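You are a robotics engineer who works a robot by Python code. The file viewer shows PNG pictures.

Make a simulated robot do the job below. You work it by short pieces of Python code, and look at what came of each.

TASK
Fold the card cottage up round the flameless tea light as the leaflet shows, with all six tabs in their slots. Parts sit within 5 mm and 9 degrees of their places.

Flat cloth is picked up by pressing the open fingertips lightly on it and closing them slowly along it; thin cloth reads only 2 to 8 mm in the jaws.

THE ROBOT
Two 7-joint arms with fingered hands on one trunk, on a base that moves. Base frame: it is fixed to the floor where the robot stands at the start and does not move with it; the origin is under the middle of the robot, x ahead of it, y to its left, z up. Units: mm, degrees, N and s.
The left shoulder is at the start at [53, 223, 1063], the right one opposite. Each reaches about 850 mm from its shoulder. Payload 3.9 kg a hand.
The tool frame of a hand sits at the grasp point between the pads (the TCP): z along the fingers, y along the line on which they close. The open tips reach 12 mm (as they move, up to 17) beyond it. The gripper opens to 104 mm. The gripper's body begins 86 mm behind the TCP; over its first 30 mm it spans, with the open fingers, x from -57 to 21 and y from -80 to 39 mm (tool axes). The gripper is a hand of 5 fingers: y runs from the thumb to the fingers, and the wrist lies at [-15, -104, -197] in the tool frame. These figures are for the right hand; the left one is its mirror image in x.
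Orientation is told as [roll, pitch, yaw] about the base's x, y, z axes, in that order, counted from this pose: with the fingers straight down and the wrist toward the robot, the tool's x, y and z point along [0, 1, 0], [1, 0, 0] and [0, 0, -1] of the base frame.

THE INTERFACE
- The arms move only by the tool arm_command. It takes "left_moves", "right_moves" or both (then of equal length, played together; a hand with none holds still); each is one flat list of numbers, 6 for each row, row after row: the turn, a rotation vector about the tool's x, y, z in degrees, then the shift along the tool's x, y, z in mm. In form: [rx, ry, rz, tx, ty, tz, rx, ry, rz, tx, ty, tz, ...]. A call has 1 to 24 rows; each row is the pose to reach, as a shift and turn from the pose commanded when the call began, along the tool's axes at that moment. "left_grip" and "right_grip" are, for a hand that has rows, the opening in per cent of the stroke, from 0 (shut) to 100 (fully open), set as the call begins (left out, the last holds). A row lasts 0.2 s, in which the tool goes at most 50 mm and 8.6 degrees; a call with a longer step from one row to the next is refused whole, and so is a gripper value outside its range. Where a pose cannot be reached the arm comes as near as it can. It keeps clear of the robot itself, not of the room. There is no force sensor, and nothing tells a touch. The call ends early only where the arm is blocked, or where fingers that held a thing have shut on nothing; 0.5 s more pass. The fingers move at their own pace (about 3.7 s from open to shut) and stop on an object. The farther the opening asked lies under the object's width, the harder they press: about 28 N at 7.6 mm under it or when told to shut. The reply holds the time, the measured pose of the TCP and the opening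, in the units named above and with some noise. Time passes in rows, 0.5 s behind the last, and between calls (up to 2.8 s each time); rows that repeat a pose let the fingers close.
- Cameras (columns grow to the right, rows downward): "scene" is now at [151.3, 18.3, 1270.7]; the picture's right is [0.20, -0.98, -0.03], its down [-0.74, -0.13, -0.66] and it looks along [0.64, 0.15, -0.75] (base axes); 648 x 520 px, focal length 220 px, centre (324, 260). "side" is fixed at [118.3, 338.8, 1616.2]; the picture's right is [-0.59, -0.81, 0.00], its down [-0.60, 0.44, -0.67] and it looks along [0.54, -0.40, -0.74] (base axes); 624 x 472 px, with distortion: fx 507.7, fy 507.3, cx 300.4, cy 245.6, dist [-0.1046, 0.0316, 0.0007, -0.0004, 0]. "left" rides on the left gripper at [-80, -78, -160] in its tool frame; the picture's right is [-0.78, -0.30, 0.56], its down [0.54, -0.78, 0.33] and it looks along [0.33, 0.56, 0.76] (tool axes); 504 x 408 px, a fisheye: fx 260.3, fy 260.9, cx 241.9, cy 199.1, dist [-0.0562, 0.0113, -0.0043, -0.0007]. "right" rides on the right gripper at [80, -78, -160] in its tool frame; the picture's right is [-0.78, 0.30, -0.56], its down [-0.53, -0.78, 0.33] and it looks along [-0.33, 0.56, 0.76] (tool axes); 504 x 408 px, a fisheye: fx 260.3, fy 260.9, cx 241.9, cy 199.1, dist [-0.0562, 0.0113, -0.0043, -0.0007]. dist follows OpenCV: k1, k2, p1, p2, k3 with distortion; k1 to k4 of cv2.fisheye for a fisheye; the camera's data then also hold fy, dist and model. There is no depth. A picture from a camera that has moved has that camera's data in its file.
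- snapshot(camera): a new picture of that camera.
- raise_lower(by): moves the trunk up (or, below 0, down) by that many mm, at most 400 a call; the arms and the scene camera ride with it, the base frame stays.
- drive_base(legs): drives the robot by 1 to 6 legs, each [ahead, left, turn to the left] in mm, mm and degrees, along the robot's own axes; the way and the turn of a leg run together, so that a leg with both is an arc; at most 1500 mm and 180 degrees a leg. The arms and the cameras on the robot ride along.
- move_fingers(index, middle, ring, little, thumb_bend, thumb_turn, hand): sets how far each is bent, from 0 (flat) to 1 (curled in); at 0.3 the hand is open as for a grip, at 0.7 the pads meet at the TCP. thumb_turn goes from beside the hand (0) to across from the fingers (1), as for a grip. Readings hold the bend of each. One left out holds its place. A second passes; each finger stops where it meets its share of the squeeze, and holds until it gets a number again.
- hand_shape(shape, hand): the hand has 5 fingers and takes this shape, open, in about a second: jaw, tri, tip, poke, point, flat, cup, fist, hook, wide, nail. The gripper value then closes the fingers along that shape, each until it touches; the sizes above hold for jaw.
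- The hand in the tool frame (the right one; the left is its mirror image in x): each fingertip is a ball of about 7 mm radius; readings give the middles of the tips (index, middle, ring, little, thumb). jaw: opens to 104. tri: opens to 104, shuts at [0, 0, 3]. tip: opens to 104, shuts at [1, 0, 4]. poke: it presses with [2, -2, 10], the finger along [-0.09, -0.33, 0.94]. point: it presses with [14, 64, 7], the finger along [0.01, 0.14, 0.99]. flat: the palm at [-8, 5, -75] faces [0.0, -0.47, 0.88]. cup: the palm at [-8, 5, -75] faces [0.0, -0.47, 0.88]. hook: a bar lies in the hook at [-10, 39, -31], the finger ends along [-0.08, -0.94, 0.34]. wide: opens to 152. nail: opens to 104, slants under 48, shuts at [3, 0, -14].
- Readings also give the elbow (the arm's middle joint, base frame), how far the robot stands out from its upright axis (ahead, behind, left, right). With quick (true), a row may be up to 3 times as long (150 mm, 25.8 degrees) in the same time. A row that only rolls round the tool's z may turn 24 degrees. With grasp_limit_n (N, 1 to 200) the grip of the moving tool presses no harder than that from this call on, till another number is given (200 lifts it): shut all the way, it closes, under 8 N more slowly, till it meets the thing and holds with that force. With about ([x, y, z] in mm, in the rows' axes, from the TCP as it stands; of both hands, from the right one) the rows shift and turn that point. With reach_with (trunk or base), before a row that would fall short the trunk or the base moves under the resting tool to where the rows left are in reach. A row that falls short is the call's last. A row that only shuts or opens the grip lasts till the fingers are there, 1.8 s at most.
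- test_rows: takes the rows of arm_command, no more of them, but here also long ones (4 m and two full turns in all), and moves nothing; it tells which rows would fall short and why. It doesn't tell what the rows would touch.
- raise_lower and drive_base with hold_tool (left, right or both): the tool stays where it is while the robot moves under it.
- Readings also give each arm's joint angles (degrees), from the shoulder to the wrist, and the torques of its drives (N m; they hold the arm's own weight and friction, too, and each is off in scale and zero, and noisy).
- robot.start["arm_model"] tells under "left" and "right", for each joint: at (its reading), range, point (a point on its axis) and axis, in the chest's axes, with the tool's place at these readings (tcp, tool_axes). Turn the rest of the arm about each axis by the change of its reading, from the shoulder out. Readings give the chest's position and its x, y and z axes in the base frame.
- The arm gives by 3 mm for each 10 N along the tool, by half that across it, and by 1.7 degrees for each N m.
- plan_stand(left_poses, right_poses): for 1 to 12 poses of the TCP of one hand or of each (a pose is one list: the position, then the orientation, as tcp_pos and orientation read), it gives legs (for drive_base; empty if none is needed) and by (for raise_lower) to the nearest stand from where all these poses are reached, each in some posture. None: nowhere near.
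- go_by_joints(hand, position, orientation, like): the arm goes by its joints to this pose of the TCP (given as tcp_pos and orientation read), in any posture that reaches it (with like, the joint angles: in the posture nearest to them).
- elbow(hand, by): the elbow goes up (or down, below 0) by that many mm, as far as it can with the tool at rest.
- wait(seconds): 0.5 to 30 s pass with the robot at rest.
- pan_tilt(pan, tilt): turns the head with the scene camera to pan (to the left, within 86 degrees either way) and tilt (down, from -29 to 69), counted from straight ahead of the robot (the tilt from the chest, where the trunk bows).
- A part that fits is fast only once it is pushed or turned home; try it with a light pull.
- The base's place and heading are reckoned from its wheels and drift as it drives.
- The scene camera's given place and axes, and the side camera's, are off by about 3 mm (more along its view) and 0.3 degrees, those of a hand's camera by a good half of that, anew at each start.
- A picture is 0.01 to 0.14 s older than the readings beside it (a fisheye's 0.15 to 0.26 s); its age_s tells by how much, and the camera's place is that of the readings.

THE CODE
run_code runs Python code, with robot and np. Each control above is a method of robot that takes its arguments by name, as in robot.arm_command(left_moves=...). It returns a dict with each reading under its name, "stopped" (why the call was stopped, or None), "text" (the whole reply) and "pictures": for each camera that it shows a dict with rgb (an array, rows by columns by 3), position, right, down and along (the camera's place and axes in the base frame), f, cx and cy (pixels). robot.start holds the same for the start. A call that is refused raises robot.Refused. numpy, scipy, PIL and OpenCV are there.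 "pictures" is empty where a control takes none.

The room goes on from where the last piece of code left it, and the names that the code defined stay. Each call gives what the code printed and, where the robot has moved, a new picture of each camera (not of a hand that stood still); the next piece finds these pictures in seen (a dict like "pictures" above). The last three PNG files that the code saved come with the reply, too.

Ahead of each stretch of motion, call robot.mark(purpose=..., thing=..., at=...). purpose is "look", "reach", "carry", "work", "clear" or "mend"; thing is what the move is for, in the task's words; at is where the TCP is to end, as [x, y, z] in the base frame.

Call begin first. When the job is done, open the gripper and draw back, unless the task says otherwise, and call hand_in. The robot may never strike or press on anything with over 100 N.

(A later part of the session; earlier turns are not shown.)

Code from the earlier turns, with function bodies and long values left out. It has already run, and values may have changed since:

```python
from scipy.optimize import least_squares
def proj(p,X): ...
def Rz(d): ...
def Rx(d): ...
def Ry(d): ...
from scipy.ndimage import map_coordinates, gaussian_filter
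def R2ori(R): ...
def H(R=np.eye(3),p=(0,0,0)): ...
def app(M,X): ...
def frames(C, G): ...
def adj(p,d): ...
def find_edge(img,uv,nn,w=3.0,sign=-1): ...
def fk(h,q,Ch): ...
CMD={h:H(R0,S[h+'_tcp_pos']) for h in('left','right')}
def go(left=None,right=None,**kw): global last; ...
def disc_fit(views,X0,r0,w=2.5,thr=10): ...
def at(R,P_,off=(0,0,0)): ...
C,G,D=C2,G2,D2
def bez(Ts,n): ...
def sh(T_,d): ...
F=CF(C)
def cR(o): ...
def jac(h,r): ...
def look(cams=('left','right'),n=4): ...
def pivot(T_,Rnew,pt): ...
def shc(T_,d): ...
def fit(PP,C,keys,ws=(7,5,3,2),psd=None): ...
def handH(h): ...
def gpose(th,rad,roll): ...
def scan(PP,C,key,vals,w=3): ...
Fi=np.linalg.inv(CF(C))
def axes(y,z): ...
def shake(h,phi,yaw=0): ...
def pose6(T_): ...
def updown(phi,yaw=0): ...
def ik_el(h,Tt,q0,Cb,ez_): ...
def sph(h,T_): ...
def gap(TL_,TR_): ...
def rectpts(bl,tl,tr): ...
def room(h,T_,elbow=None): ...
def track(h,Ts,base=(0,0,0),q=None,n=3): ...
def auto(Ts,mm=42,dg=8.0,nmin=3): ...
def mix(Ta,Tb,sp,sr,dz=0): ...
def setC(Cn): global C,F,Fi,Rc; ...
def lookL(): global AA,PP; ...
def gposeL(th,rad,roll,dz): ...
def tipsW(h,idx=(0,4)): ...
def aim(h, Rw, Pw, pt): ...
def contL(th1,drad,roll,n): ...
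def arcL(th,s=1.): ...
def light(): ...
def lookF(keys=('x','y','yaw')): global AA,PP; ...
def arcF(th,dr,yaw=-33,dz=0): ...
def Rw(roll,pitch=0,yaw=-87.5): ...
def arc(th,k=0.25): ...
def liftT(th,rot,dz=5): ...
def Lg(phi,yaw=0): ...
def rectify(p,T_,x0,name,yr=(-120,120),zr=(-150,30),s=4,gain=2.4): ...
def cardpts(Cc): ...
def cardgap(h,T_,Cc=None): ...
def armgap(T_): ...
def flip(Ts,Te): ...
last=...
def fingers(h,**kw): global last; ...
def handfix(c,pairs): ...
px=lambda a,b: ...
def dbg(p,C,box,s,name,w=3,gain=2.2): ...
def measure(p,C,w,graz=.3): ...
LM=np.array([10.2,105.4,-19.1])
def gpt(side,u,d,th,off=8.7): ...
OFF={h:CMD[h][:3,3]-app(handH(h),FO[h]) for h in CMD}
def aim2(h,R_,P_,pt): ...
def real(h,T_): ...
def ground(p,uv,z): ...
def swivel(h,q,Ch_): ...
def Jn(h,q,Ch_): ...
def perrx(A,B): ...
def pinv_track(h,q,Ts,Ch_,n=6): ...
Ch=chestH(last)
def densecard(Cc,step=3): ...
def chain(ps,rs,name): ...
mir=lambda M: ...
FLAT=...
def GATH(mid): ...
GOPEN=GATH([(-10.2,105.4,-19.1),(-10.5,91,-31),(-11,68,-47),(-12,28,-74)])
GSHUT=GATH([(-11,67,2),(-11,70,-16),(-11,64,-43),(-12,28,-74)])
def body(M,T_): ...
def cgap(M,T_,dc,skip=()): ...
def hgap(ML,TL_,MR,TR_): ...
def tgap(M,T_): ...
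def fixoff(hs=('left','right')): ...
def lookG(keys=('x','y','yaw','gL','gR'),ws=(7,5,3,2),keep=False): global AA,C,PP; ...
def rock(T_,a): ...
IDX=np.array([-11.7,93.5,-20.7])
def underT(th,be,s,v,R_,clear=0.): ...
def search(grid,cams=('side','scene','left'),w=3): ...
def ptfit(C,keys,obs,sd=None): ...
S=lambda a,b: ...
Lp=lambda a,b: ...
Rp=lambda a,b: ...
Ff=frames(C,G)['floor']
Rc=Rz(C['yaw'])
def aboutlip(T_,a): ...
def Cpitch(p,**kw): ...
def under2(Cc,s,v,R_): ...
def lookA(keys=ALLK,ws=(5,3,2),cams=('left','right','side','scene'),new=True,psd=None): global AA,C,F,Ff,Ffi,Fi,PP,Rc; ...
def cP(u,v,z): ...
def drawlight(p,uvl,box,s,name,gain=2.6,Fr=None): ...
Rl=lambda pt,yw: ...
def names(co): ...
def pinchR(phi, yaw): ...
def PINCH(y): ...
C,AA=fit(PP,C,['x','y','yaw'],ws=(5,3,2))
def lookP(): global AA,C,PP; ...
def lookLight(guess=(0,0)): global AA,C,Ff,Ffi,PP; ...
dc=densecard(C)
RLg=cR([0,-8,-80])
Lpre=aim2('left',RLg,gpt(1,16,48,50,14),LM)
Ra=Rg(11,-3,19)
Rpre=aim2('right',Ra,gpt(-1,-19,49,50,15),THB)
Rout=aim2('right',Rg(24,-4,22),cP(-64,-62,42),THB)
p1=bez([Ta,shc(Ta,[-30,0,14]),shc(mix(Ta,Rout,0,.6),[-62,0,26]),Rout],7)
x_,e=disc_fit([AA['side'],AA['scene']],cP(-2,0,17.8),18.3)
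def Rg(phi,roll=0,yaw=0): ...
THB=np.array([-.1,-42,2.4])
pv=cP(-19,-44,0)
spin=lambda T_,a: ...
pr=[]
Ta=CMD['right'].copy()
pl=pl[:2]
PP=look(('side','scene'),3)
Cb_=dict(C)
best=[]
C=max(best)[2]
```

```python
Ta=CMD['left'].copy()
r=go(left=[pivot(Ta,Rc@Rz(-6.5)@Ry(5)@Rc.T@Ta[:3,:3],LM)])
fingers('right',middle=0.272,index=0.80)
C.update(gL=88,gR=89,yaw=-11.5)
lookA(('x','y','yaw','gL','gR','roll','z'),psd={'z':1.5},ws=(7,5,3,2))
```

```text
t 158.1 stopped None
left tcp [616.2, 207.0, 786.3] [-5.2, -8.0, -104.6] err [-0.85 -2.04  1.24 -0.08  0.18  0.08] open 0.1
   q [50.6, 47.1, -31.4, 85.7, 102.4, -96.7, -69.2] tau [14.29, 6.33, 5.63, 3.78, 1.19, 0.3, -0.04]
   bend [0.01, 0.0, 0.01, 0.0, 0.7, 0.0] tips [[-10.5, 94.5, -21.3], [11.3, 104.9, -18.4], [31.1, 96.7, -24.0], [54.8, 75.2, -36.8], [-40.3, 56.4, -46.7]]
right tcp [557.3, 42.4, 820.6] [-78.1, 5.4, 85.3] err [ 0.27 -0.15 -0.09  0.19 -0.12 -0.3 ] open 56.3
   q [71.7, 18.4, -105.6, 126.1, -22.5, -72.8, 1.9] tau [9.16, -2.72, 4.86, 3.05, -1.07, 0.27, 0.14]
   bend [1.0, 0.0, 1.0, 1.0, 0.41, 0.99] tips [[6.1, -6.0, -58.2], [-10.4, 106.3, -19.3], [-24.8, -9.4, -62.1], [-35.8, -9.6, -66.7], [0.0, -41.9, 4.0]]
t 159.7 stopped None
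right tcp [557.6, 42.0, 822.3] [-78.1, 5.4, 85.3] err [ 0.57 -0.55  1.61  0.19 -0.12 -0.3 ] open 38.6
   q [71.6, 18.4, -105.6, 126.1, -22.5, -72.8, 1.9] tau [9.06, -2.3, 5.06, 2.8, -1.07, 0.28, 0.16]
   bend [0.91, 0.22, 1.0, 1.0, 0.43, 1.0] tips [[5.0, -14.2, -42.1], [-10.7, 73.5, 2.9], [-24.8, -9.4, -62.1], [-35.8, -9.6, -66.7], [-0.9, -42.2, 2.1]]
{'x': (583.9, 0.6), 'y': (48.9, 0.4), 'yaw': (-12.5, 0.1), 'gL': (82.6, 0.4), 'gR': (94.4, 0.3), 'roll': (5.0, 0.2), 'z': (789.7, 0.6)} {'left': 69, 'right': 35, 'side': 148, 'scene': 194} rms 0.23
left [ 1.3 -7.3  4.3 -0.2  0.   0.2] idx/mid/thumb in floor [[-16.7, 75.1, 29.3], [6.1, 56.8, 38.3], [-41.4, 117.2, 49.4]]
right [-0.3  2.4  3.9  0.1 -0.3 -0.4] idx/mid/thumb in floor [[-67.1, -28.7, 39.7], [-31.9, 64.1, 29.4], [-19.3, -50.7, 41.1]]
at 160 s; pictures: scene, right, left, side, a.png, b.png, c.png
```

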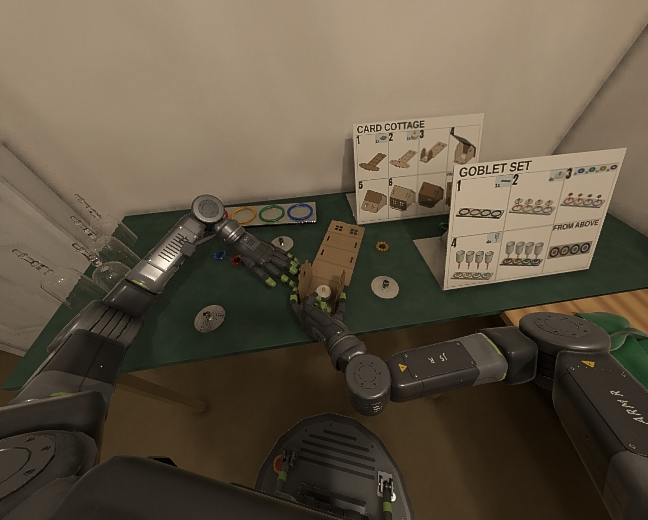

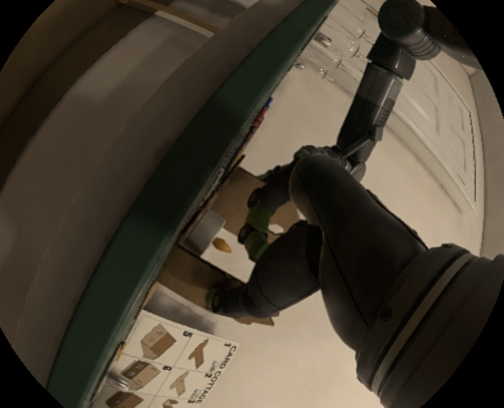

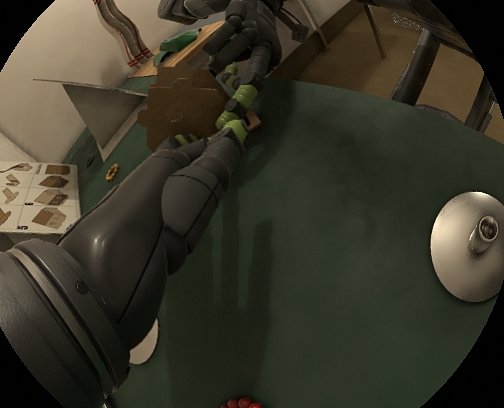

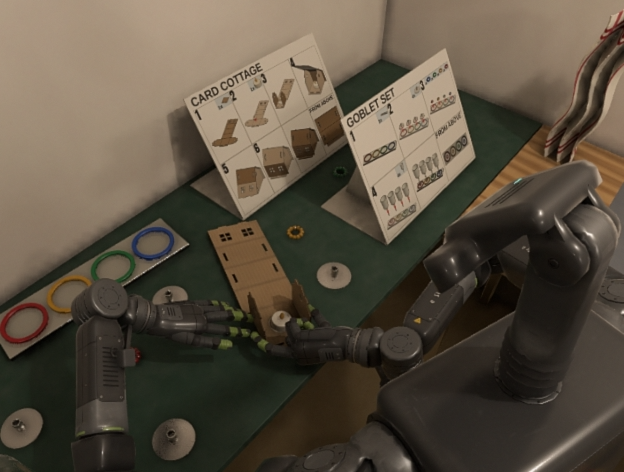

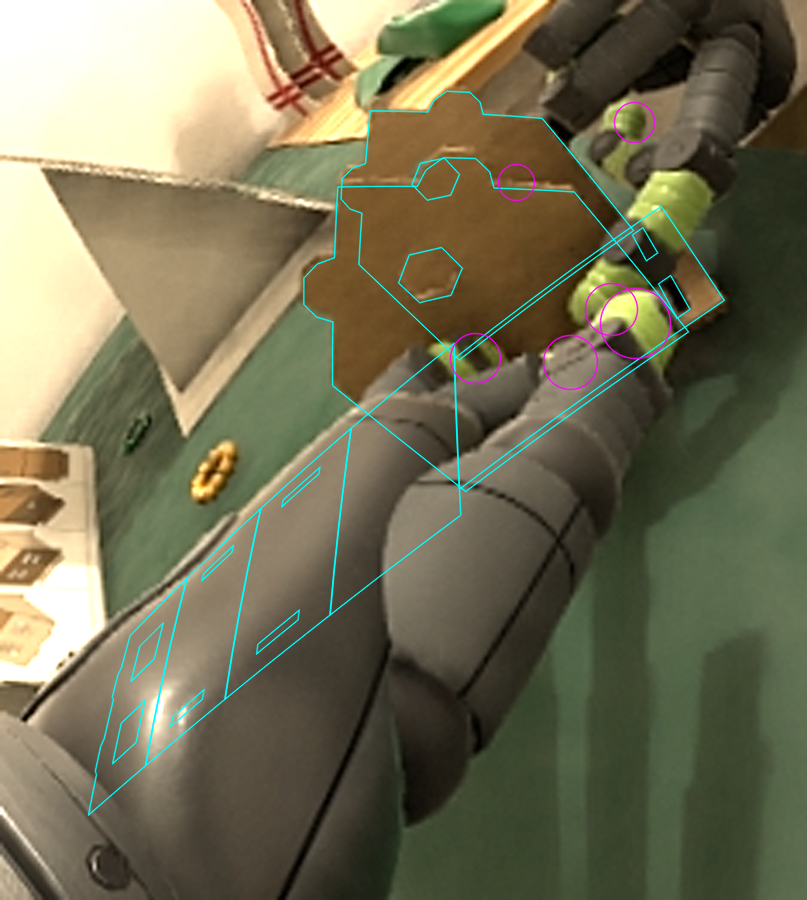

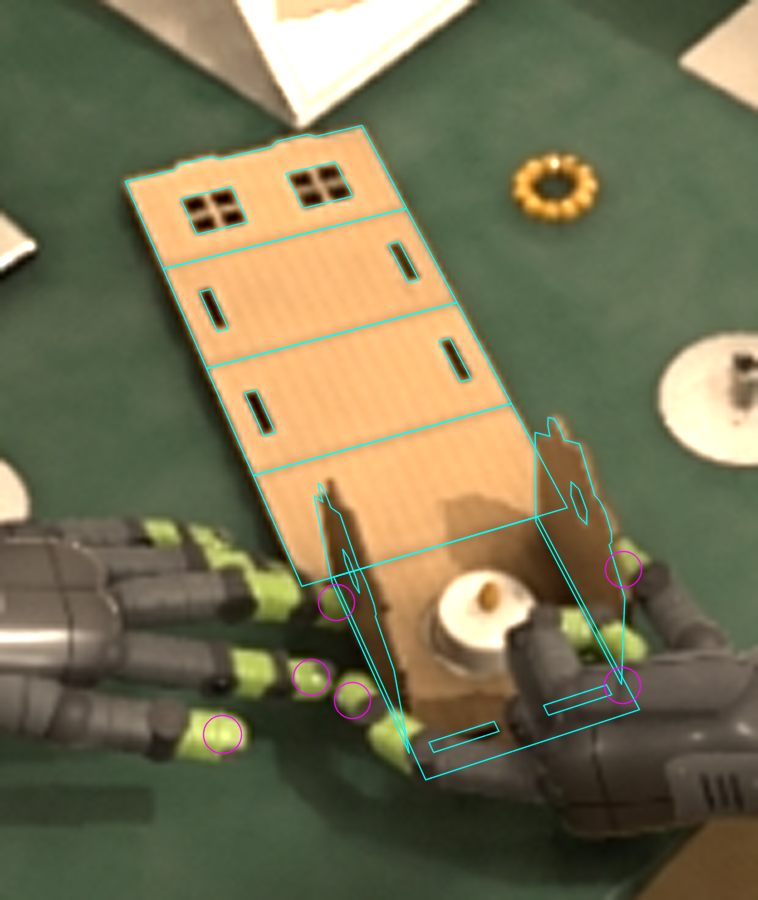

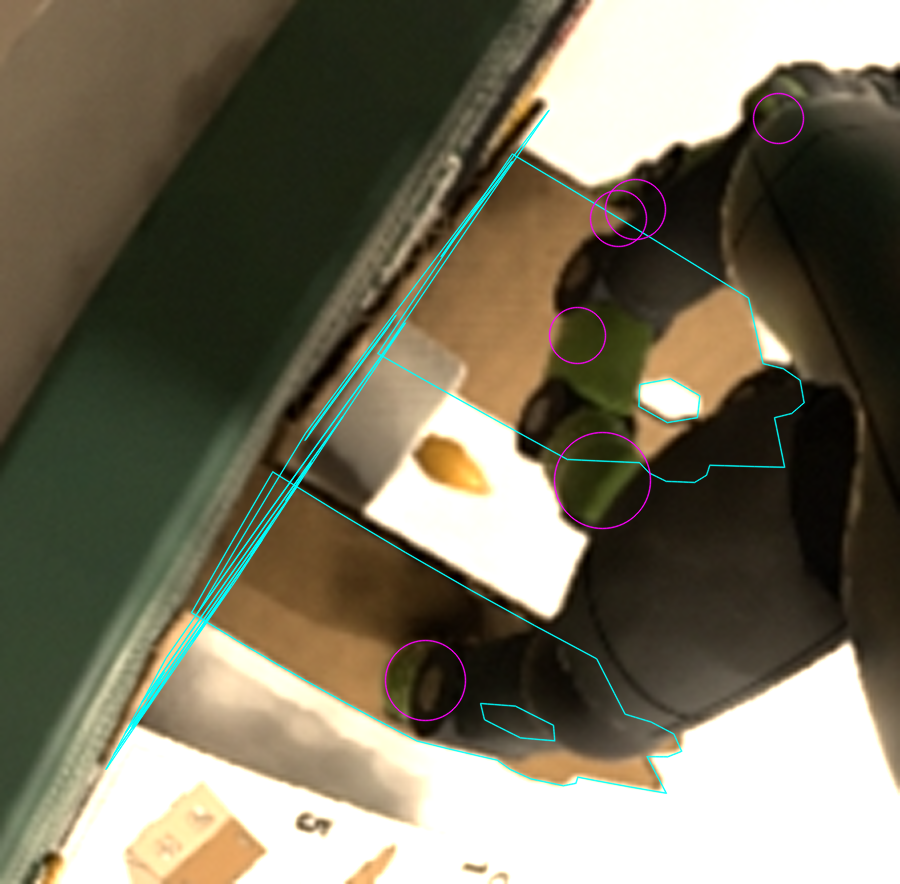

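```python
C.update(pitch=-3,roll=4,gL=84,gR=91)
lookA(('x','y','yaw','gL','gR','roll','z','pitch','back'),new=False,ws=(7,5,3,2),psd={'back':2})
print(app(Ff,np.array([[-56.5,44.2,-1.2],[-56.5,-44.2,-1.2],[44,-57.5,-1.2]]))[:,2],app(frames(C,G)['front'],[58.6,-57.5,-1.2]))
def lightpos(guess=(-3,-2),cams=('side',)):
    th=np.linspace(0,2*np.pi,60,endpoint=False); E=np.c_[np.cos(th),np.sin(th),0*th]; x_=np.array(guess,float)
    ring=lambda x_,r_=18.4:app(Ff,np.r_[x_,18.0]+r_*E)
    for it in range(3):
        M=[]
        for c in cams:
            p=AA[c]; uv=proj(p,ring(x_)); nn=proj(p,ring(x_,19.4))-uv; nn/=np.linalg.norm(nn,axis=1)[:,None]
            s,g,ok=find_edge(gaussian_filter(p['rgb'][...,2].astype(float),.5),uv,nn,2.5); M.append((p,uv+s[:,None]*nn,nn,ok&(g>10)))
        x_=least_squares(lambda x_:np.concatenate([((proj(p,ring(x_))-m)*nn).sum(1)[ok] for p,m,nn,ok in M]),x_,loss='cauchy',f_scale=.3).x
    return x_
print('light',lightpos(),lightpos(cams=('scene',)))
```

```text
{'x': (582.5, 0.7), 'y': (49.3, 0.4), 'yaw': (-12.4, 0.1), 'gL': (82.6, 0.4), 'gR': (94.5, 0.3), 'roll': (5.2, 0.2), 'z': (790.0, 0.8), 'pitch': (0.3, 0.2), 'back': (0.8, 0.3)} {'left': 69, 'right': 37, 'side': 148, 'scene': 190} rms 0.22
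left [ 0.  -7.2  4.7 -0.2  0.1  0.2] idx/mid/thumb in floor [[-16.6, 75.0, 29.1], [6.2, 56.7, 38.2], [-41.3, 117.2, 48.9]]
right [-1.3  2.7  4.7  0.1 -0.3 -0.4] idx/mid/thumb in floor [[-66.9, -28.4, 39.9], [-31.6, 64.3, 29.5], [-19.1, -50.5, 41.6]]
[793.06 785.09 783.38] [850.72 -68.33 785.52]
light [-1.99 -1.71] [-1.25 -0.75]
at 160 s; pictures: a.png, b.png, c.png
```

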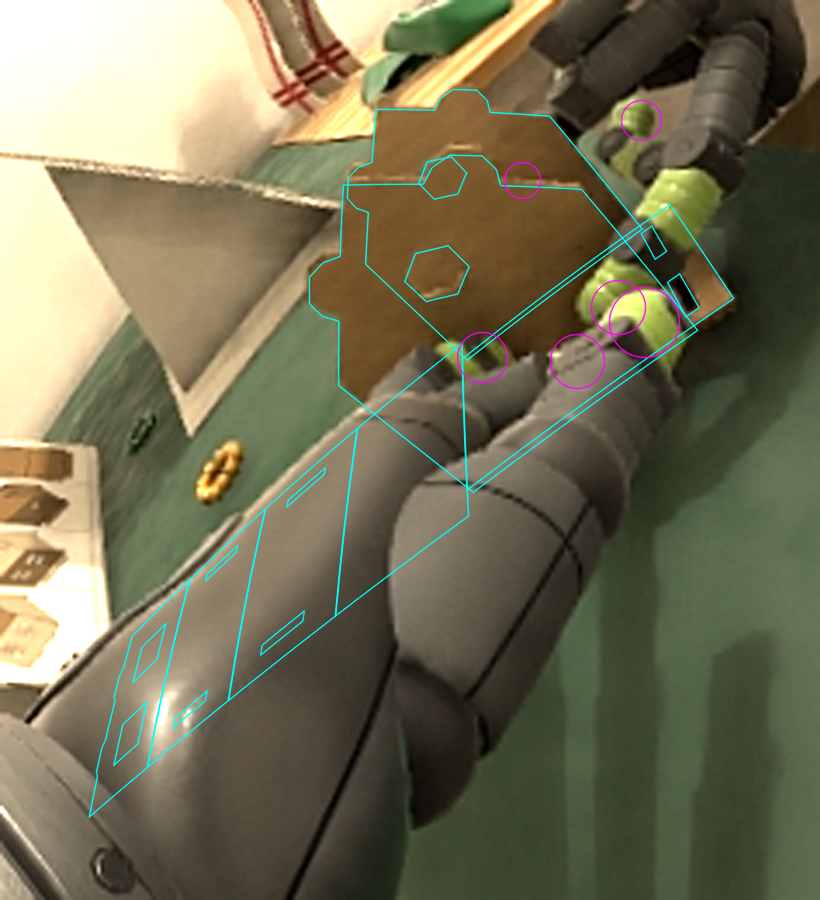

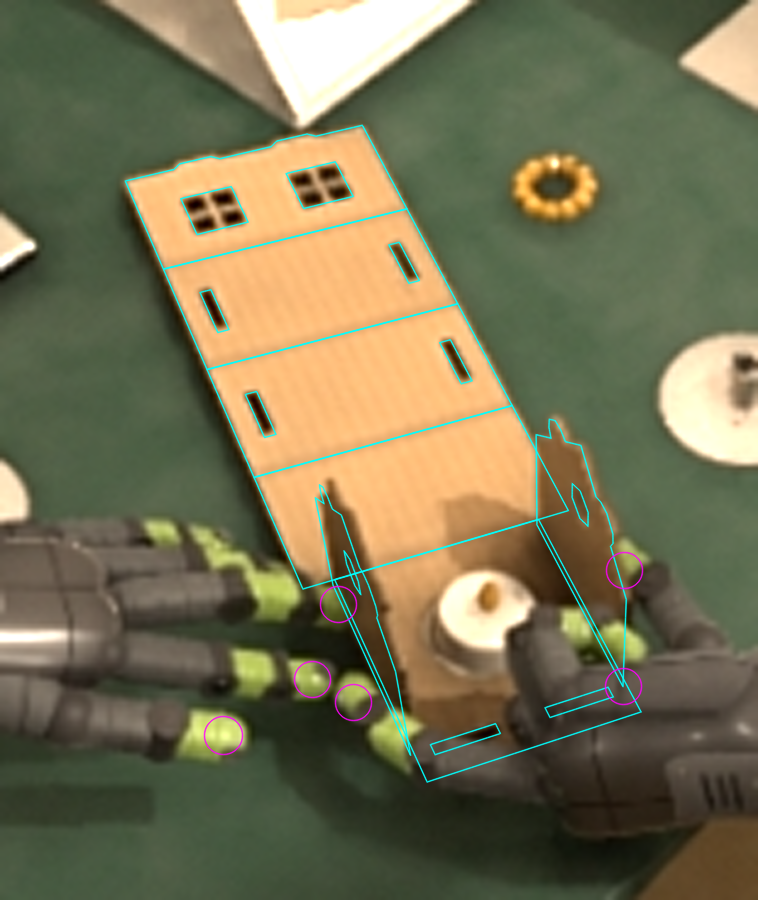

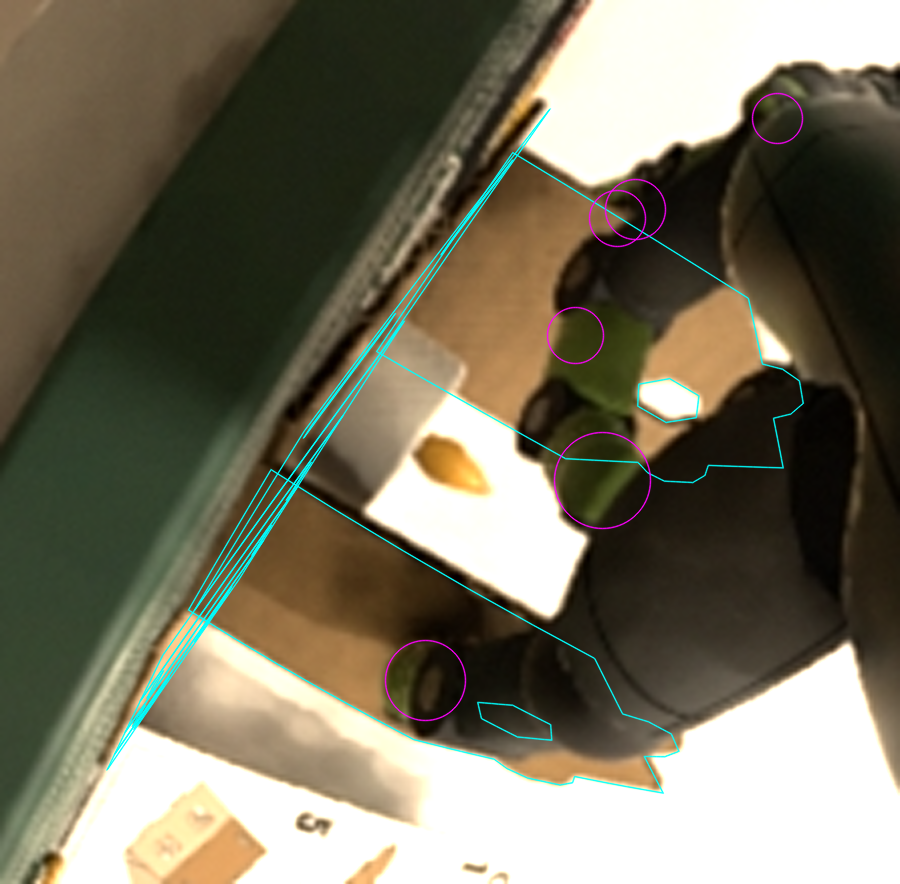

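```python
fixoff(('left',)); print(OFF); Ta=CMD['left'].copy(); dc=densecard(C)
Rs=cR([0,-6,-84])
A1=aim2('left',Rs,cP(56,44,22),IDX)
pl=bez([Ta,shc(mix(Ta,A1,0,.3),[4,20,0]),aim2('left',Rs,cP(62,88,30),IDX),aim2('left',Rs,cP(62,52,26),IDX),A1],7)
for T_ in pl: print(cgap(FLAT,real('left',T_),dc),tgap(FLAT,real('left',T_)))
pl+=[aim2('left',cR([0,-6,-84+y_]),cP(*p_),IDX) for p_,y_ in[((52,44,16),0),((48,45.5,11.5),1.5),((43,48,8.5),3.5),((38,50.5,7.3),5.5),((35,52,7.2),6.5),((34,52,7.2),7)]]
print(tgap(FLAT,real('left',pl[-1])),hgap(FLAT,real('left',pl[-1]),GSHUT,real('right',CMD['right'])))
r=go(left=pl)
o=cP(-19,-45,0)+Rz(C['yaw']+8.5)@np.array([17,45,0]); C.update(x=o[0],y=o[1],yaw=C['yaw']+8.5,z=785.57,roll=0,pitch=0,back=0,gL=89,gR=89)
PP=look(('left','right','side','scene'),4)
search({'yaw':C['yaw']+np.arange(-3,4,1.),'x':C['x']+np.arange(-4,5,2),'y':C['y']+np.arange(-4,5,2)},('side',),2)
lookA(('x','y','yaw','gL','gR'),new=False); print('light',lightpos(),lightpos(cams=('scene',)))
```

```text
{'left': array([ 3.46,  3.06, -6.88]), 'right': array([ 1.54, -0.38, -3.18])}
(10.8, 'mid0', 'gL') (31, 'mid0', 98, 'palmL0')
(15.8, 'mid0', 'gL') (29, 'mid0', 84, 'palmL0')
(15.1, 'mid0', 'back') (25, 'mid0', 68, 'palmL0')
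(9.3, 'mid0', 'back') (21, 'mid0', 59, 'palmL0')
(6.9, 'idx0', 'back') (18, 'mid0', 60, 'palmL0')
(5.5, 'idx0', 'back') (16, 'mid0', 62, 'palmL0')
(5.0, 'idx0', 'back') (15, 'mid0', 63, 'palmL0')
(0, 'mid0', 75, 'palmL0') (26, 'thumb0', 'mid0')
t 163.0 stopped None
left tcp [640.0, 187.2, 757.6] [-0.1, -6.3, -89.3] err [-1.01  0.38  2.07 -0.3   0.1   0.06] open 95.8
   q [44.4, 48.1, -30.4, 92.1, 93.9, -80.0, -59.3] tau [14.39, 5.87, 5.45, 3.85, 1.22, 0.25, -0.08]
   bend [0.0, 0.0, 0.01, 0.0, 0.7, 0.0] tips [[-12.3, 96.5, -28.8], [9.7, 105.7, -20.1], [31.1, 96.7, -24.0], [54.8, 75.2, -36.8], [-40.3, 56.4, -46.7]]
right tcp [557.8, 41.8, 822.2] [-78.2, 5.5, 85.3] err [ 0.77 -0.75  1.51  0.08 -0.21 -0.29] open 20.3
   q [71.7, 18.4, -105.6, 126.1, -22.5, -72.7, 1.9] tau [9.09, -2.6, 4.98, 2.59, -1.07, 0.26, 0.23]
   bend [0.8, 0.26, 1.0, 1.0, 0.44, 0.98] tips [[5.5, -10.6, -15.3], [-11.5, 66.2, 2.5], [-24.8, -9.4, -62.1], [-35.8, -9.6, -66.7], [2.2, -41.6, 3.0]]
[(153, (np.float64(-5.865774442061255), np.float64(578.3158652590279), np.float64(49.16310579537382))), (153, (np.float64(-5.865774442061255), np.float64(576.3158652590279), np.float64(49.16310579537382))), (146, (np.float64(-5.865774442061255), np.float64(574.3158652590279), np.float64(49.16310579537382))), (143, (np.float64(-5.865774442061255), np.float64(572.3158652590279), np.float64(49.16310579537382)))]
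{'x': (576.1, 0.4), 'y': (43.5, 0.3), 'yaw': (-4.4, 0.1), 'gL': (78.4, 0.3), 'gR': (100.5, 0.6)} {'left': 116, 'right': 28, 'side': 132, 'scene': 196} rms 0.25
left [ 1.8 -4.7  5.6 -0.3  0.1 -0. ] idx/mid/thumb in floor [[47.0, 52.5, 16.6], [69.8, 44.4, 9.0], [15.5, 91.7, 30.1]]
right [-0.5  1.7  6.2  0.2 -0.3 -0.3] idx/mid/thumb in floor [[-37.5, -14.1, 37.2], [-16.1, 63.4, 42.9], [-19.1, -45.1, 39.6]]
light [-3.59 -1.52] [-2.8  -1.41]
at 163 s; pictures: scene, right, left, side, a.png, b.png, c.png
```

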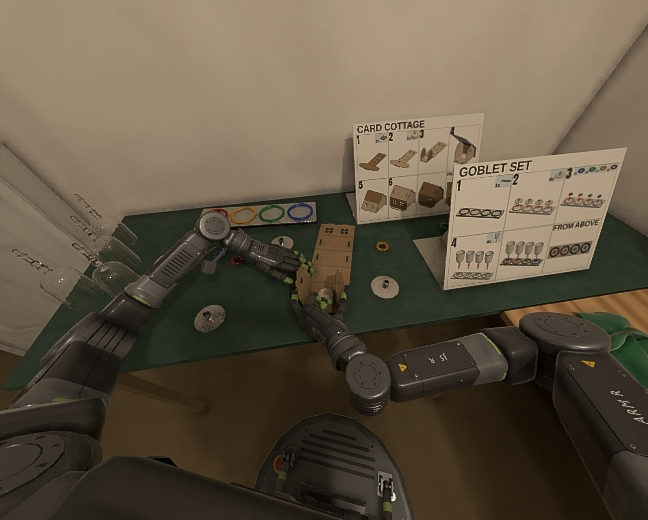

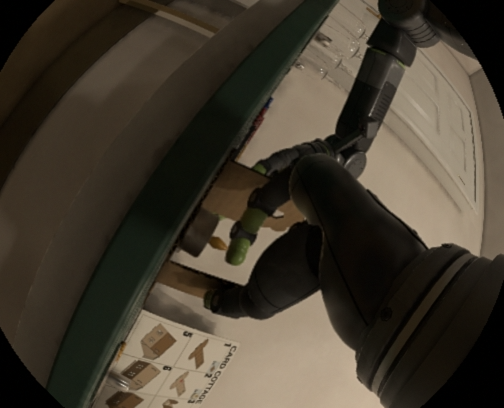

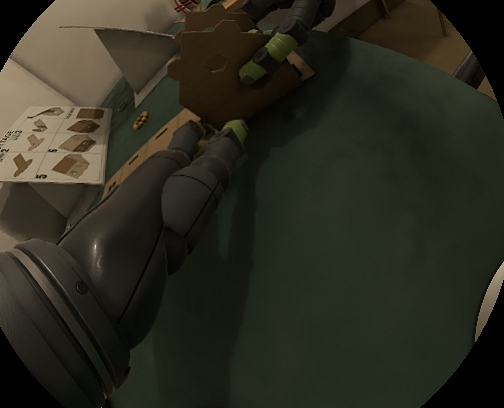

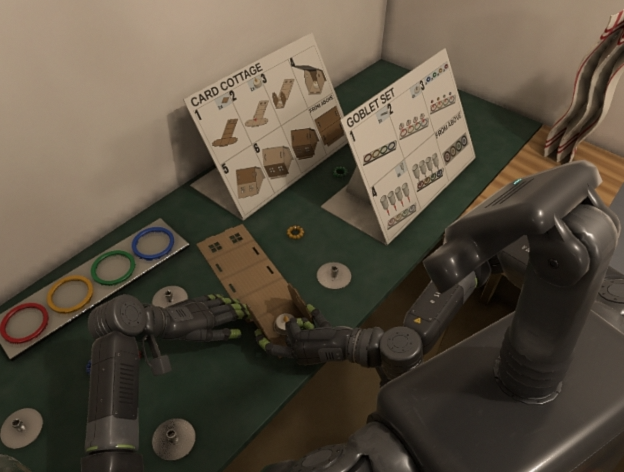

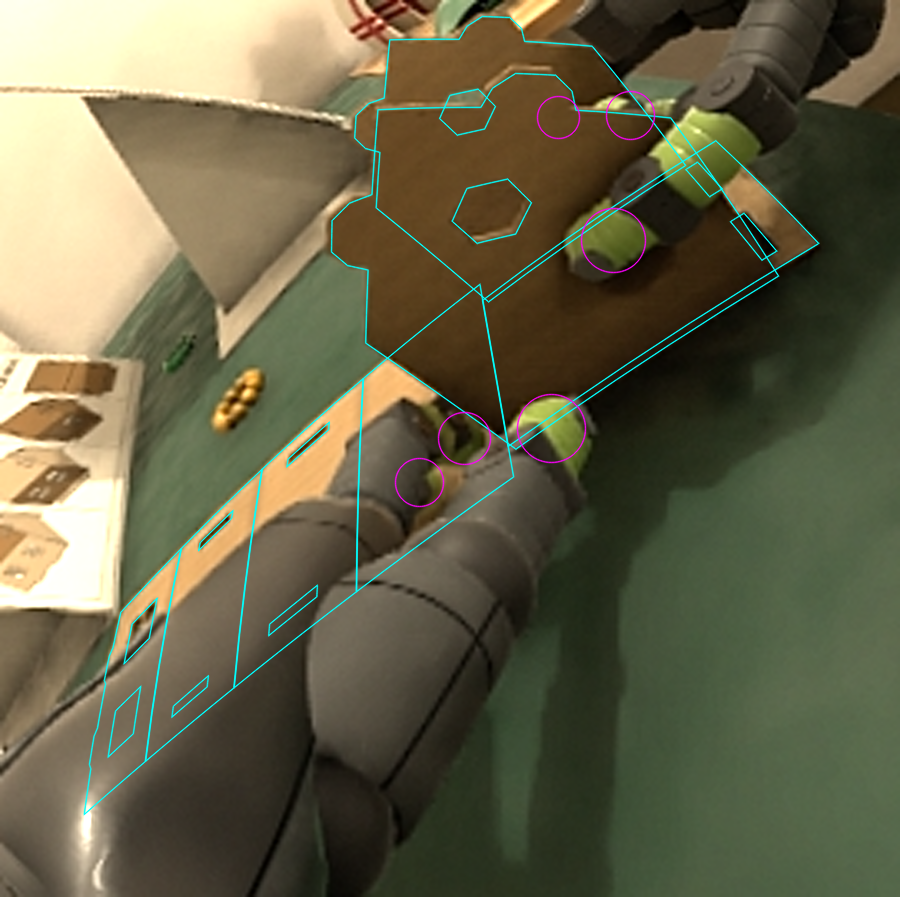

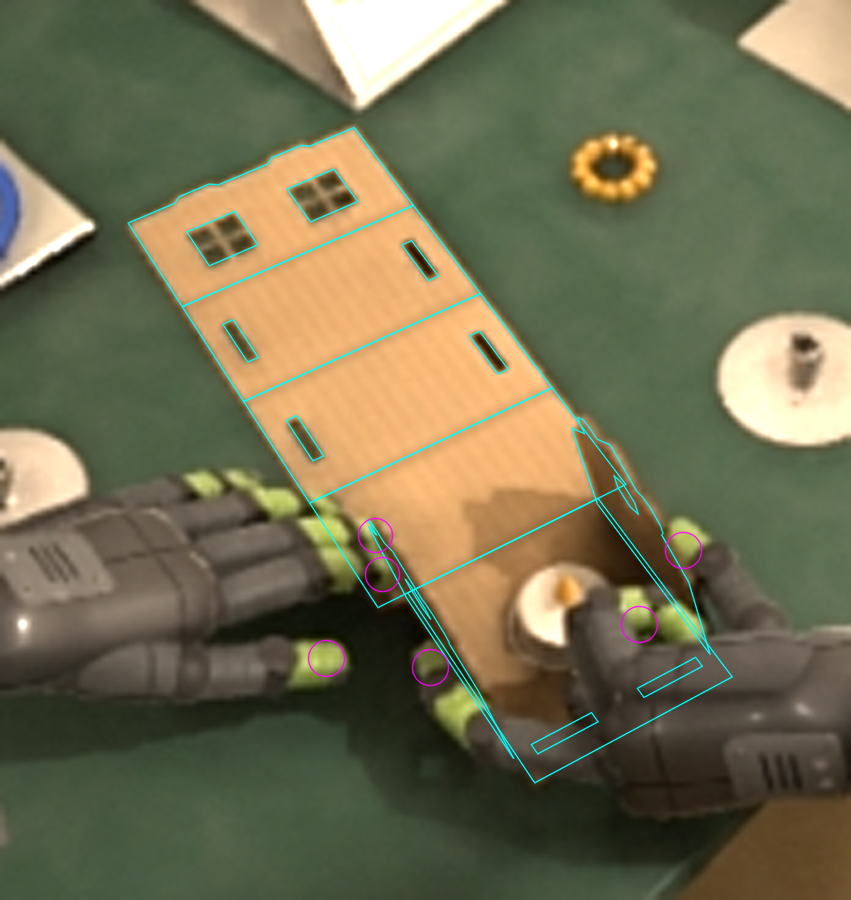

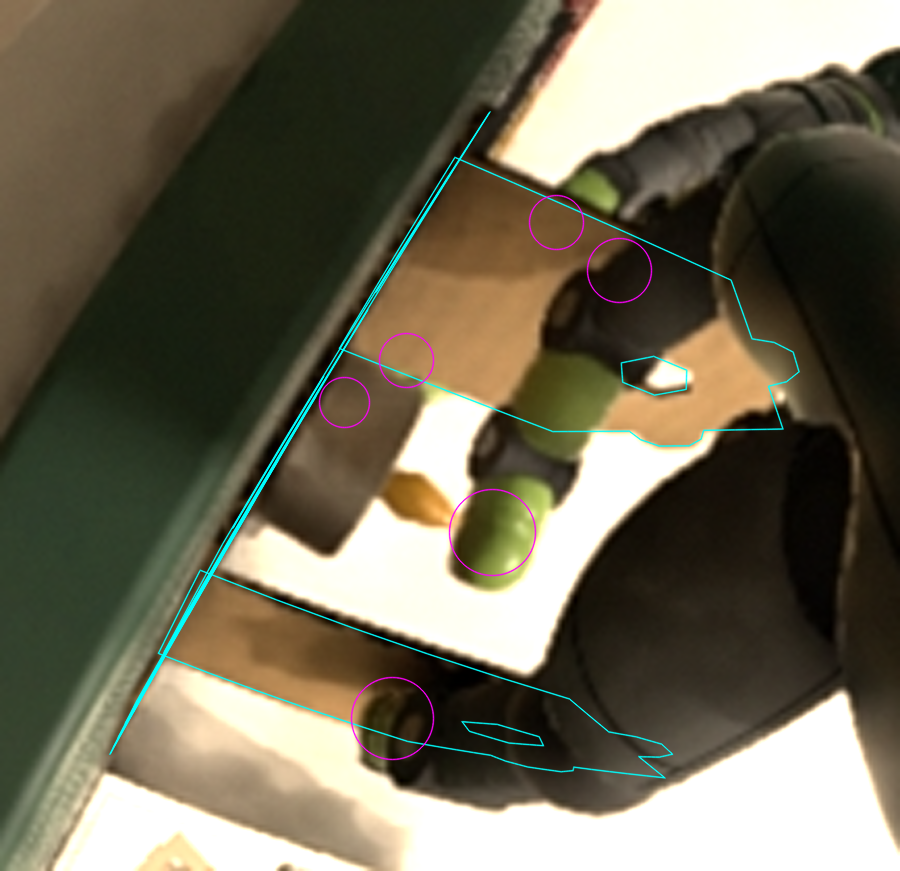

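```python
fingers('right',index=0.655)
fixoff(('left',)); Ta=CMD['left'].copy()
o=cP(0,8.5,0); C.update(x=o[0],y=o[1],gL=89.5,gR=89.5); setC(C)
Lin=aim2('left',cR([0,-10,-79]),cP(112,70,8.3),LM)
pl=bez([Ta,shc(Ta,[12,8,16]),aim2('left',cR([0,-8,-80]),cP(88,88,22),LM),aim2('left',cR([0,-10,-79]),cP(104,80,10),LM),Lin],8)
RG0=CMD['right'].copy(); rk=[0,0,0.5,3,7,10.5,12.5,13.2]
pr=[rock(RG0,a) for a in rk]
for a,T_ in zip(rk,pl):
    o=rock(F,a)[:3,3]; print(cgap(FLAT,real('left',T_),densecard(dict(C,roll=a,y=o[1],z=o[2]))),tgap(FLAT,real('left',T_)))
robot.mark(purpose="reach",thing="back wall and roof of the card cottage",at=[float(x) for x in Lin[:3,3]])
r=go(left=pl,right=pr)
o=rock(F,12)[:3,3]; C.update(roll=12,x=o[0],y=o[1],z=o[2])
PP=look(('left','right','side','scene'),4)
search({'yaw':C['yaw']+np.arange(-3,4,1.),'y':C['y']+np.arange(-4,5,2)},('side',),2)
lookA(('x','y','yaw','gL','gR','roll','z','pitch'),new=False,ws=(7,5,3,2),psd={'pitch':1}); print('light',lightpos(),lightpos(cams=('scene',)))
```

```text
t 164.8 stopped None
right tcp [557.7, 42.2, 822.1] [-78.1, 5.5, 85.3] err [ 0.67 -0.35  1.41  0.09 -0.11 -0.3 ] open 40.6
   q [71.7, 18.4, -105.6, 126.0, -22.5, -72.6, 2.0] tau [8.68, -1.29, 5.14, 2.49, -1.16, 0.22, 0.22]
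   bend [0.66, 0.28, 1.0, 1.0, 0.43, 1.0] tips [[6.6, 12.8, 4.3], [-10.9, 62.6, 3.8], [-24.8, -9.4, -62.1], [-35.8, -9.6, -66.7], [-1.7, -42.3, 3.0]]
(1.8, 'idx0', 'gL') (6, 'mid0', 72, 'palmL0')
(8.2, 'mid0', 'back') (10, 'mid0', 68, 'lit1')
(9.7, 'mid0', 'back') (12, 'idx0', 58, 'lit0')
(10.5, 'mid0', 'back') (10, 'idx0', 48, 'lit0')
(11.4, 'mid0', 'back') (6, 'idx0', 40, 'lit0')
(13.4, 'mid0', 'r1') (3, 'idx0', 35, 'lit0')
(14.7, 'mid0', 'r1') (1, 'idx0', 33, 'lit0')
(15.2, 'mid0', 'r1') (1, 'idx0', 32, 'lit0')
t 167.0 stopped None
left tcp [673.9, 211.6, 751.2] [-0.2, -10.3, -83.3] err [-1.03 -1.9   1.88 -0.32  0.16  0.08] open 96.0
   q [44.3, 47.3, -27.5, 83.4, 96.2, -78.0, -63.8] tau [14.74, 7.24, 5.45, 4.04, 0.9, 0.39, -0.04]
   bend [0.0, 0.0, 0.01, 0.0, 0.7, 0.0] tips [[-11.7, 96.0, -24.3], [9.8, 105.6, -19.9], [31.1, 96.7, -24.0], [54.8, 75.2, -36.8], [-40.3, 56.4, -46.7]]
right tcp [556.7, 31.7, 830.7] [-78.0, -7.6, 85.3] err [ 0.4  -1.35  0.32  0.    0.01 -0.3 ] open 39.6
   q [67.3, 23.6, -104.1, 126.9, -34.7, -66.9, 13.8] tau [8.54, -1.17, 4.77, 3.27, -1.17, 0.22, 0.23]
   bend [0.66, 0.25, 1.0, 1.0, 0.44, 0.99] tips [[6.6, 12.8, 4.3], [-10.7, 68.3, -0.1], [-24.8, -9.4, -62.1], [-35.8, -9.6, -66.7], [-0.1, -41.1, 3.0]]
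[(231, (np.float64(-3.4178911869660045), np.float64(54.43081250199485))), (227, (np.float64(-3.4178911869660045), np.float64(52.43081250199485))), (224, (np.float64(-3.4178911869660045), np.float64(50.43081250199485))), (223, (np.float64(-2.4178911869660045), np.float64(52.43081250199485)))]
{'x': (573.3, 0.6), 'y': (50.9, 0.4), 'yaw': (-2.6, 0.1), 'gL': (83.3, 0.3), 'gR': (89.8, 0.3), 'roll': (12.2, 0.2), 'z': (796.9, 0.8), 'pitch': (-0.2, 0.1)} {'left': 15, 'right': 26, 'side': 251, 'scene': 141} rms 0.2
left [-0.  -5.6  4.3 -0.2  0.1 -0.2] idx/mid/thumb in floor [[92.0, 71.2, -16.3], [114.8, 64.1, -17.6], [57.1, 111.5, -9.4]]
right [-0.2  1.4  3.9 -0.1 -0.  -0.3] idx/mid/thumb in floor [[-14.9, 0.5, 29.0], [-13.7, 57.2, 42.2], [-16.8, -52.7, 40.2]]
light [-1.9  -3.55] [-1.99 -3.16]
at 167 s; pictures: scene, right, left, side, a.png, b.png, c.png
```

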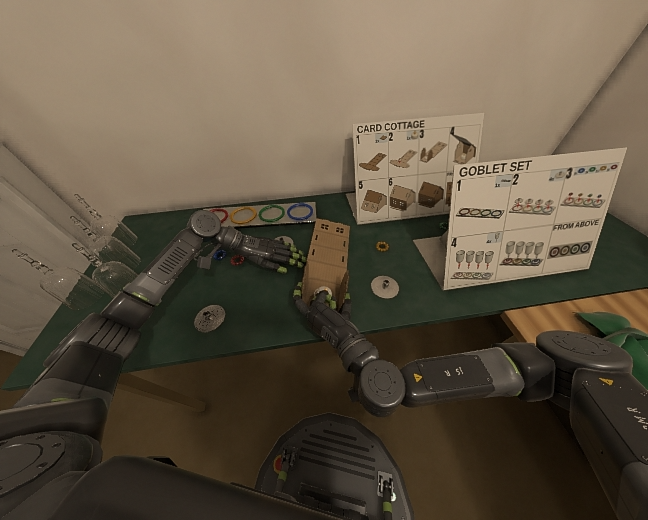

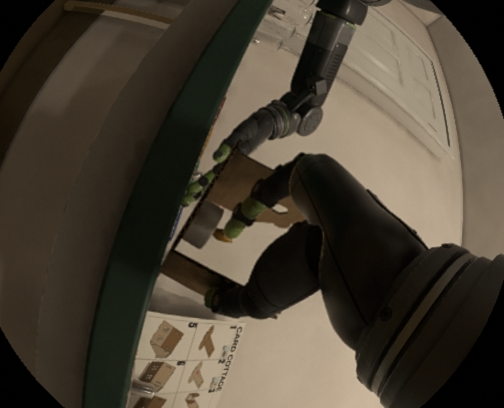

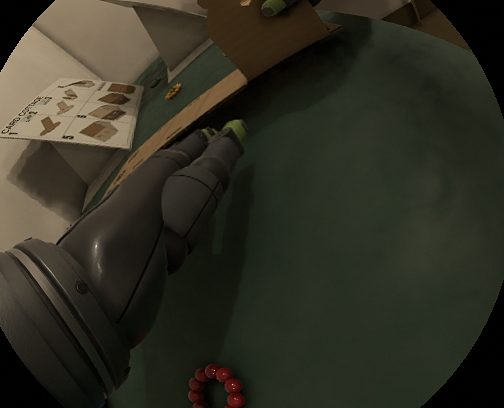

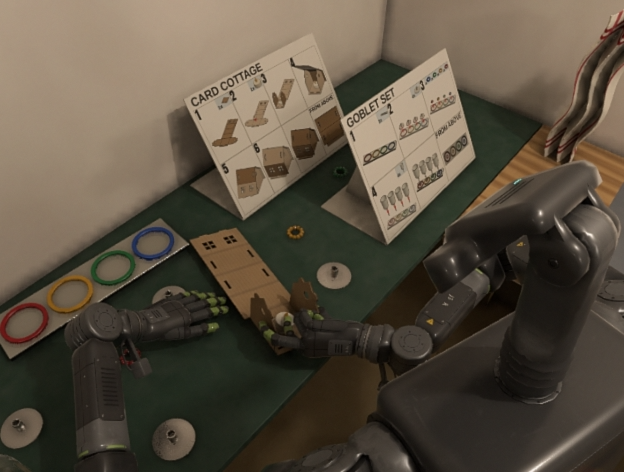

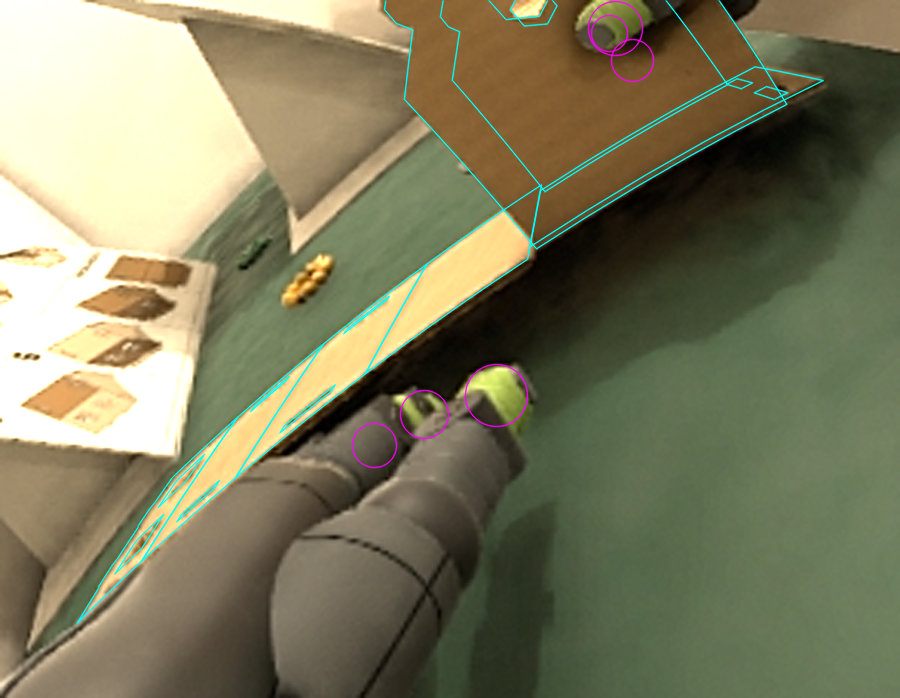

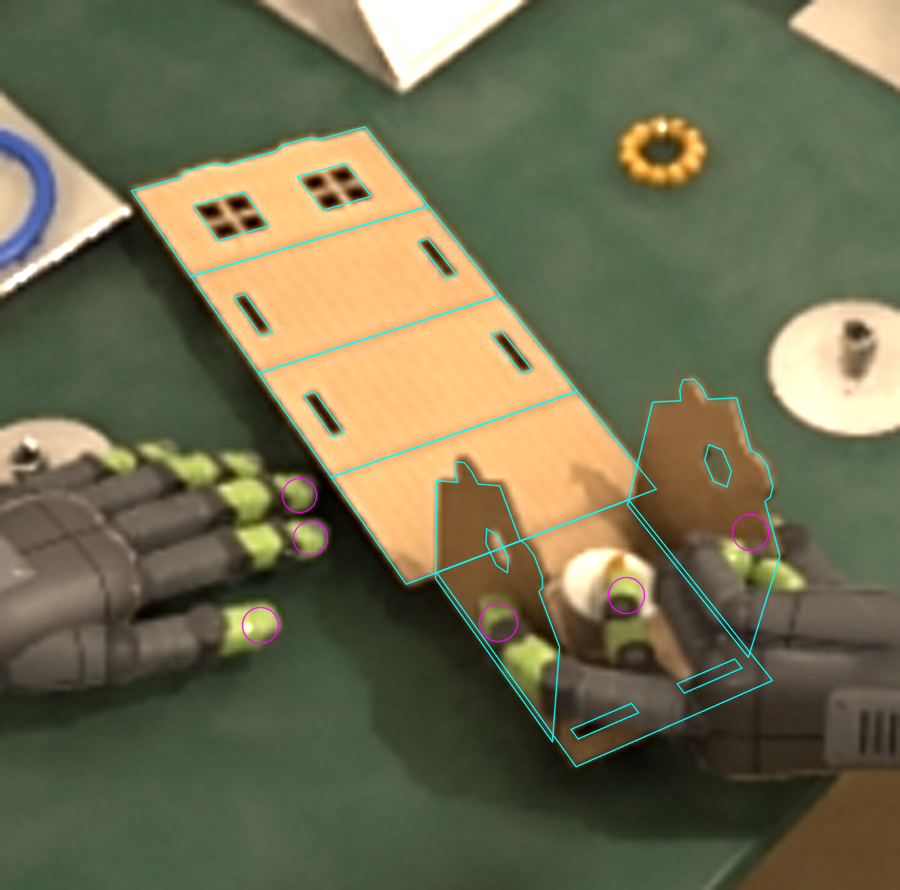

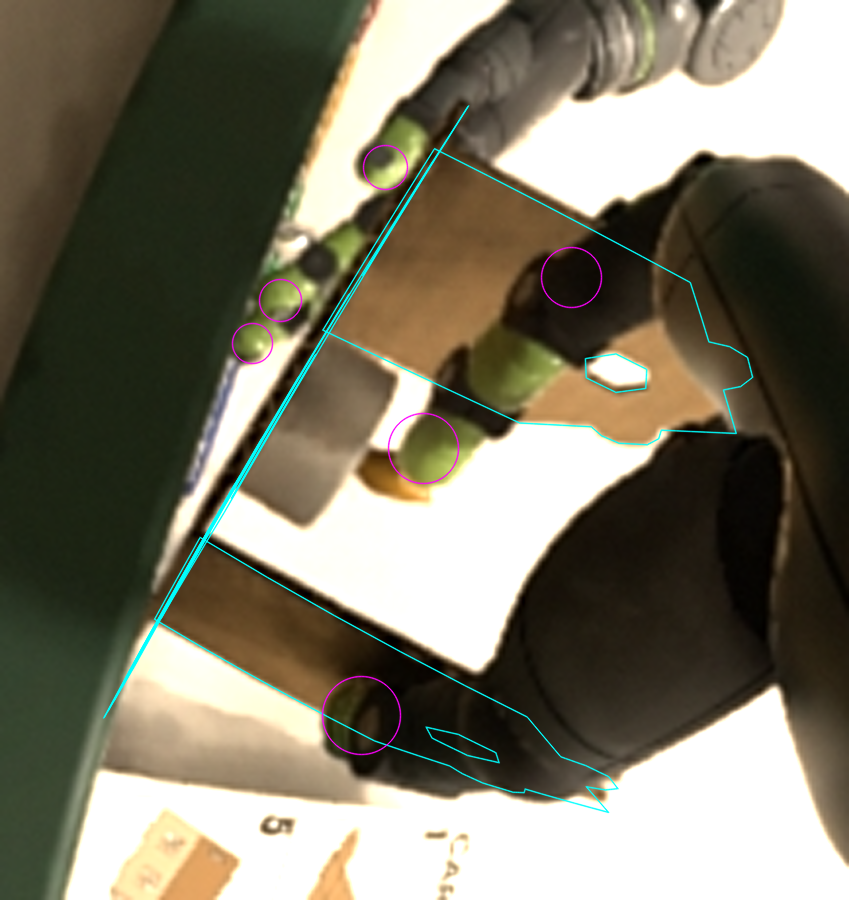

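```python
fixoff(('left',)); Cr=dict(C)
o=cP(0,1.55,0); C.update(x=o[0],y=o[1],z=785.57); setC(C); IDX=np.array([-11.7,94.5,-22.])
ins=[at(cR([0,-11,-78]),cP(126,58,7.8),LM),at(cR([0,-13,-77]),cP(146,45,7.8),LM),at(cR([0,-14,-77]),cP(161,36,8.5),LM),at(cR([0,-15,-78]),cP(168,31,10),LM)]
key=[(15,4,46,39,-17,-80),(16,5,46,37,-18,-82),(19,6,45.5,35,-21,-85),(23,7.5,45,34,-23,-88)]
up=[underT(th,be,s,v,cR([0,pt,yw]))[0] for th,be,s,v,pt,yw in key]
dcr=densecard(Cr)
for T_ in ins+up: print(cgap(FLAT,T_,dcr),tgap(FLAT,T_),app(Fi,app(T_,IDX)).round())
RG1=CMD['right'].copy()
pr=[sh(rock(RG1,a),[0,0,-dz]) for a,dz in((0.3,0),(0.3,0),(-2.5,1),(-7,3.5),(-11,6),(-12.2,7.5),(-12.2,7.5),(-12.2,7.5))]
pl=[sh(T_,OFF['left']) for T_ in ins+up]
robot.mark(purpose="work",thing="back wall and roof of the card cottage",at=[float(x) for x in cP(40,130,66)])
r=go(left=pl,right=pr)
PP=look(('left','right','side','scene'),4)
C.update(gL=86,gR=88); search({'back':range(16,32,3),'r1':range(0,13,4),'yaw':C['yaw']+np.arange(-4,2,1.)},('side','scene'),2)
lookA(new=False,psd={'r2':2,'front':2},ws=(7,5,3,2)); print('light',lightpos(),lightpos(cams=('scene',)))
```

```text
(7.6, 'mid0', 'r1') (0, 'idx0', 30, 'lit1') [102.  64.   9.]
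(1.6, 'mid0', 'r1') (0, 'idx0', 20, 'palmL0') [122.  51.   8.]
(-1.9, 'mid0', 'r1') (0, 'idx0', 10, 'palmL0') [137.  42.   9.]
(-5.7, 'mid0', 'r1') (2, 'idx0', 8, 'palmL0') [144.  37.  10.]
(-6.9, 'mid0', 'r2') (5, 'idx0', 6, 'palmL0') [151.  39.  14.]
(-8.1, 'mid0', 'r2') (8, 'idx0', 7, 'palmL0') [151.  37.  16.]
(-5.6, 'idx0', 'r1') (16, 'idx0', 10, 'palmL0') [149.  35.  24.]
(3.8, 'idx0', 'r1') (25, 'idx0', 16, 'palmL0') [145.  34.  34.]
t 169.1 stopped None
left tcp [738.0, 159.1, 757.8] [-0.2, -22.9, -90.5] err [ 0.24 -1.86  1.76  0.1   0.18  0.05] open 96.0
   q [57.1, 32.2, -27.8, 55.1, 101.0, -85.9, -81.8] tau [18.66, 4.91, 4.17, 5.5, 1.49, 0.15, -0.01]
   bend [0.01, 0.0, 0.01, 0.0, 0.7, 0.0] tips [[-12.5, 94.8, -24.5], [9.8, 105.6, -19.9], [31.1, 96.7, -24.0], [54.8, 75.2, -36.8], [-40.3, 56.4, -46.7]]
right tcp [557.4, 41.5, 818.0] [-78.7, 4.4, 85.4] err [ 0.69 -0.42  4.05  0.17 -0.33 -0.19] open 40.5
   q [70.9, 18.6, -106.3, 125.3, -25.0, -72.1, 3.5] tau [7.54, -1.98, 3.42, 2.08, -0.19, 0.42, 0.38]
   bend [0.65, 0.29, 1.0, 1.0, 0.44, 0.99] tips [[7.4, 14.2, 3.6], [-11.0, 60.5, 7.0], [-24.8, -9.4, -62.1], [-35.8, -9.6, -66.7], [1.2, -41.9, 2.2]]
[(187, (31, 8, np.float64(-6.62882187577611))), (184, (28, 12, np.float64(-6.62882187577611))), (175, (31, 4, np.float64(-6.62882187577611))), (168, (31, 12, np.float64(-6.62882187577611)))]
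{'x': (576.7, 0.6), 'y': (49.4, 0.4), 'z': (790.9, 0.8), 'yaw': (-8.3, 0.1), 'roll': (-0.5, 0.2), 'pitch': (-3.6, 0.2), 'gL': (90.5, 0.6), 'gR': (92.1, 0.9), 'back': (18.2, 0.4), 'r1': (4.4, 0.6), 'r2': (0.8, 0.9), 'front': (-0.1, 1.6)} {'left': 88, 'right': 28, 'side': 153, 'scene': 148} rms 0.22
left [ 1.4 -5.7  6.4 -0.2  0.1 -0.1] idx/mid/thumb in floor [[140.1, 52.3, 24.0], [163.7, 43.6, 22.5], [107.2, 92.2, 31.8]]
right [-0.2  4.   8.3  0.2 -0.4 -0.3] idx/mid/thumb in floor [[-18.6, 4.3, 20.6], [-13.8, 52.0, 34.6], [-14.6, -51.1, 30.6]]
light [-3.55 -2.36] [-2.67 -2.53]
at 169 s; pictures: scene, right, left, side, a.png, b.png, c.png
```

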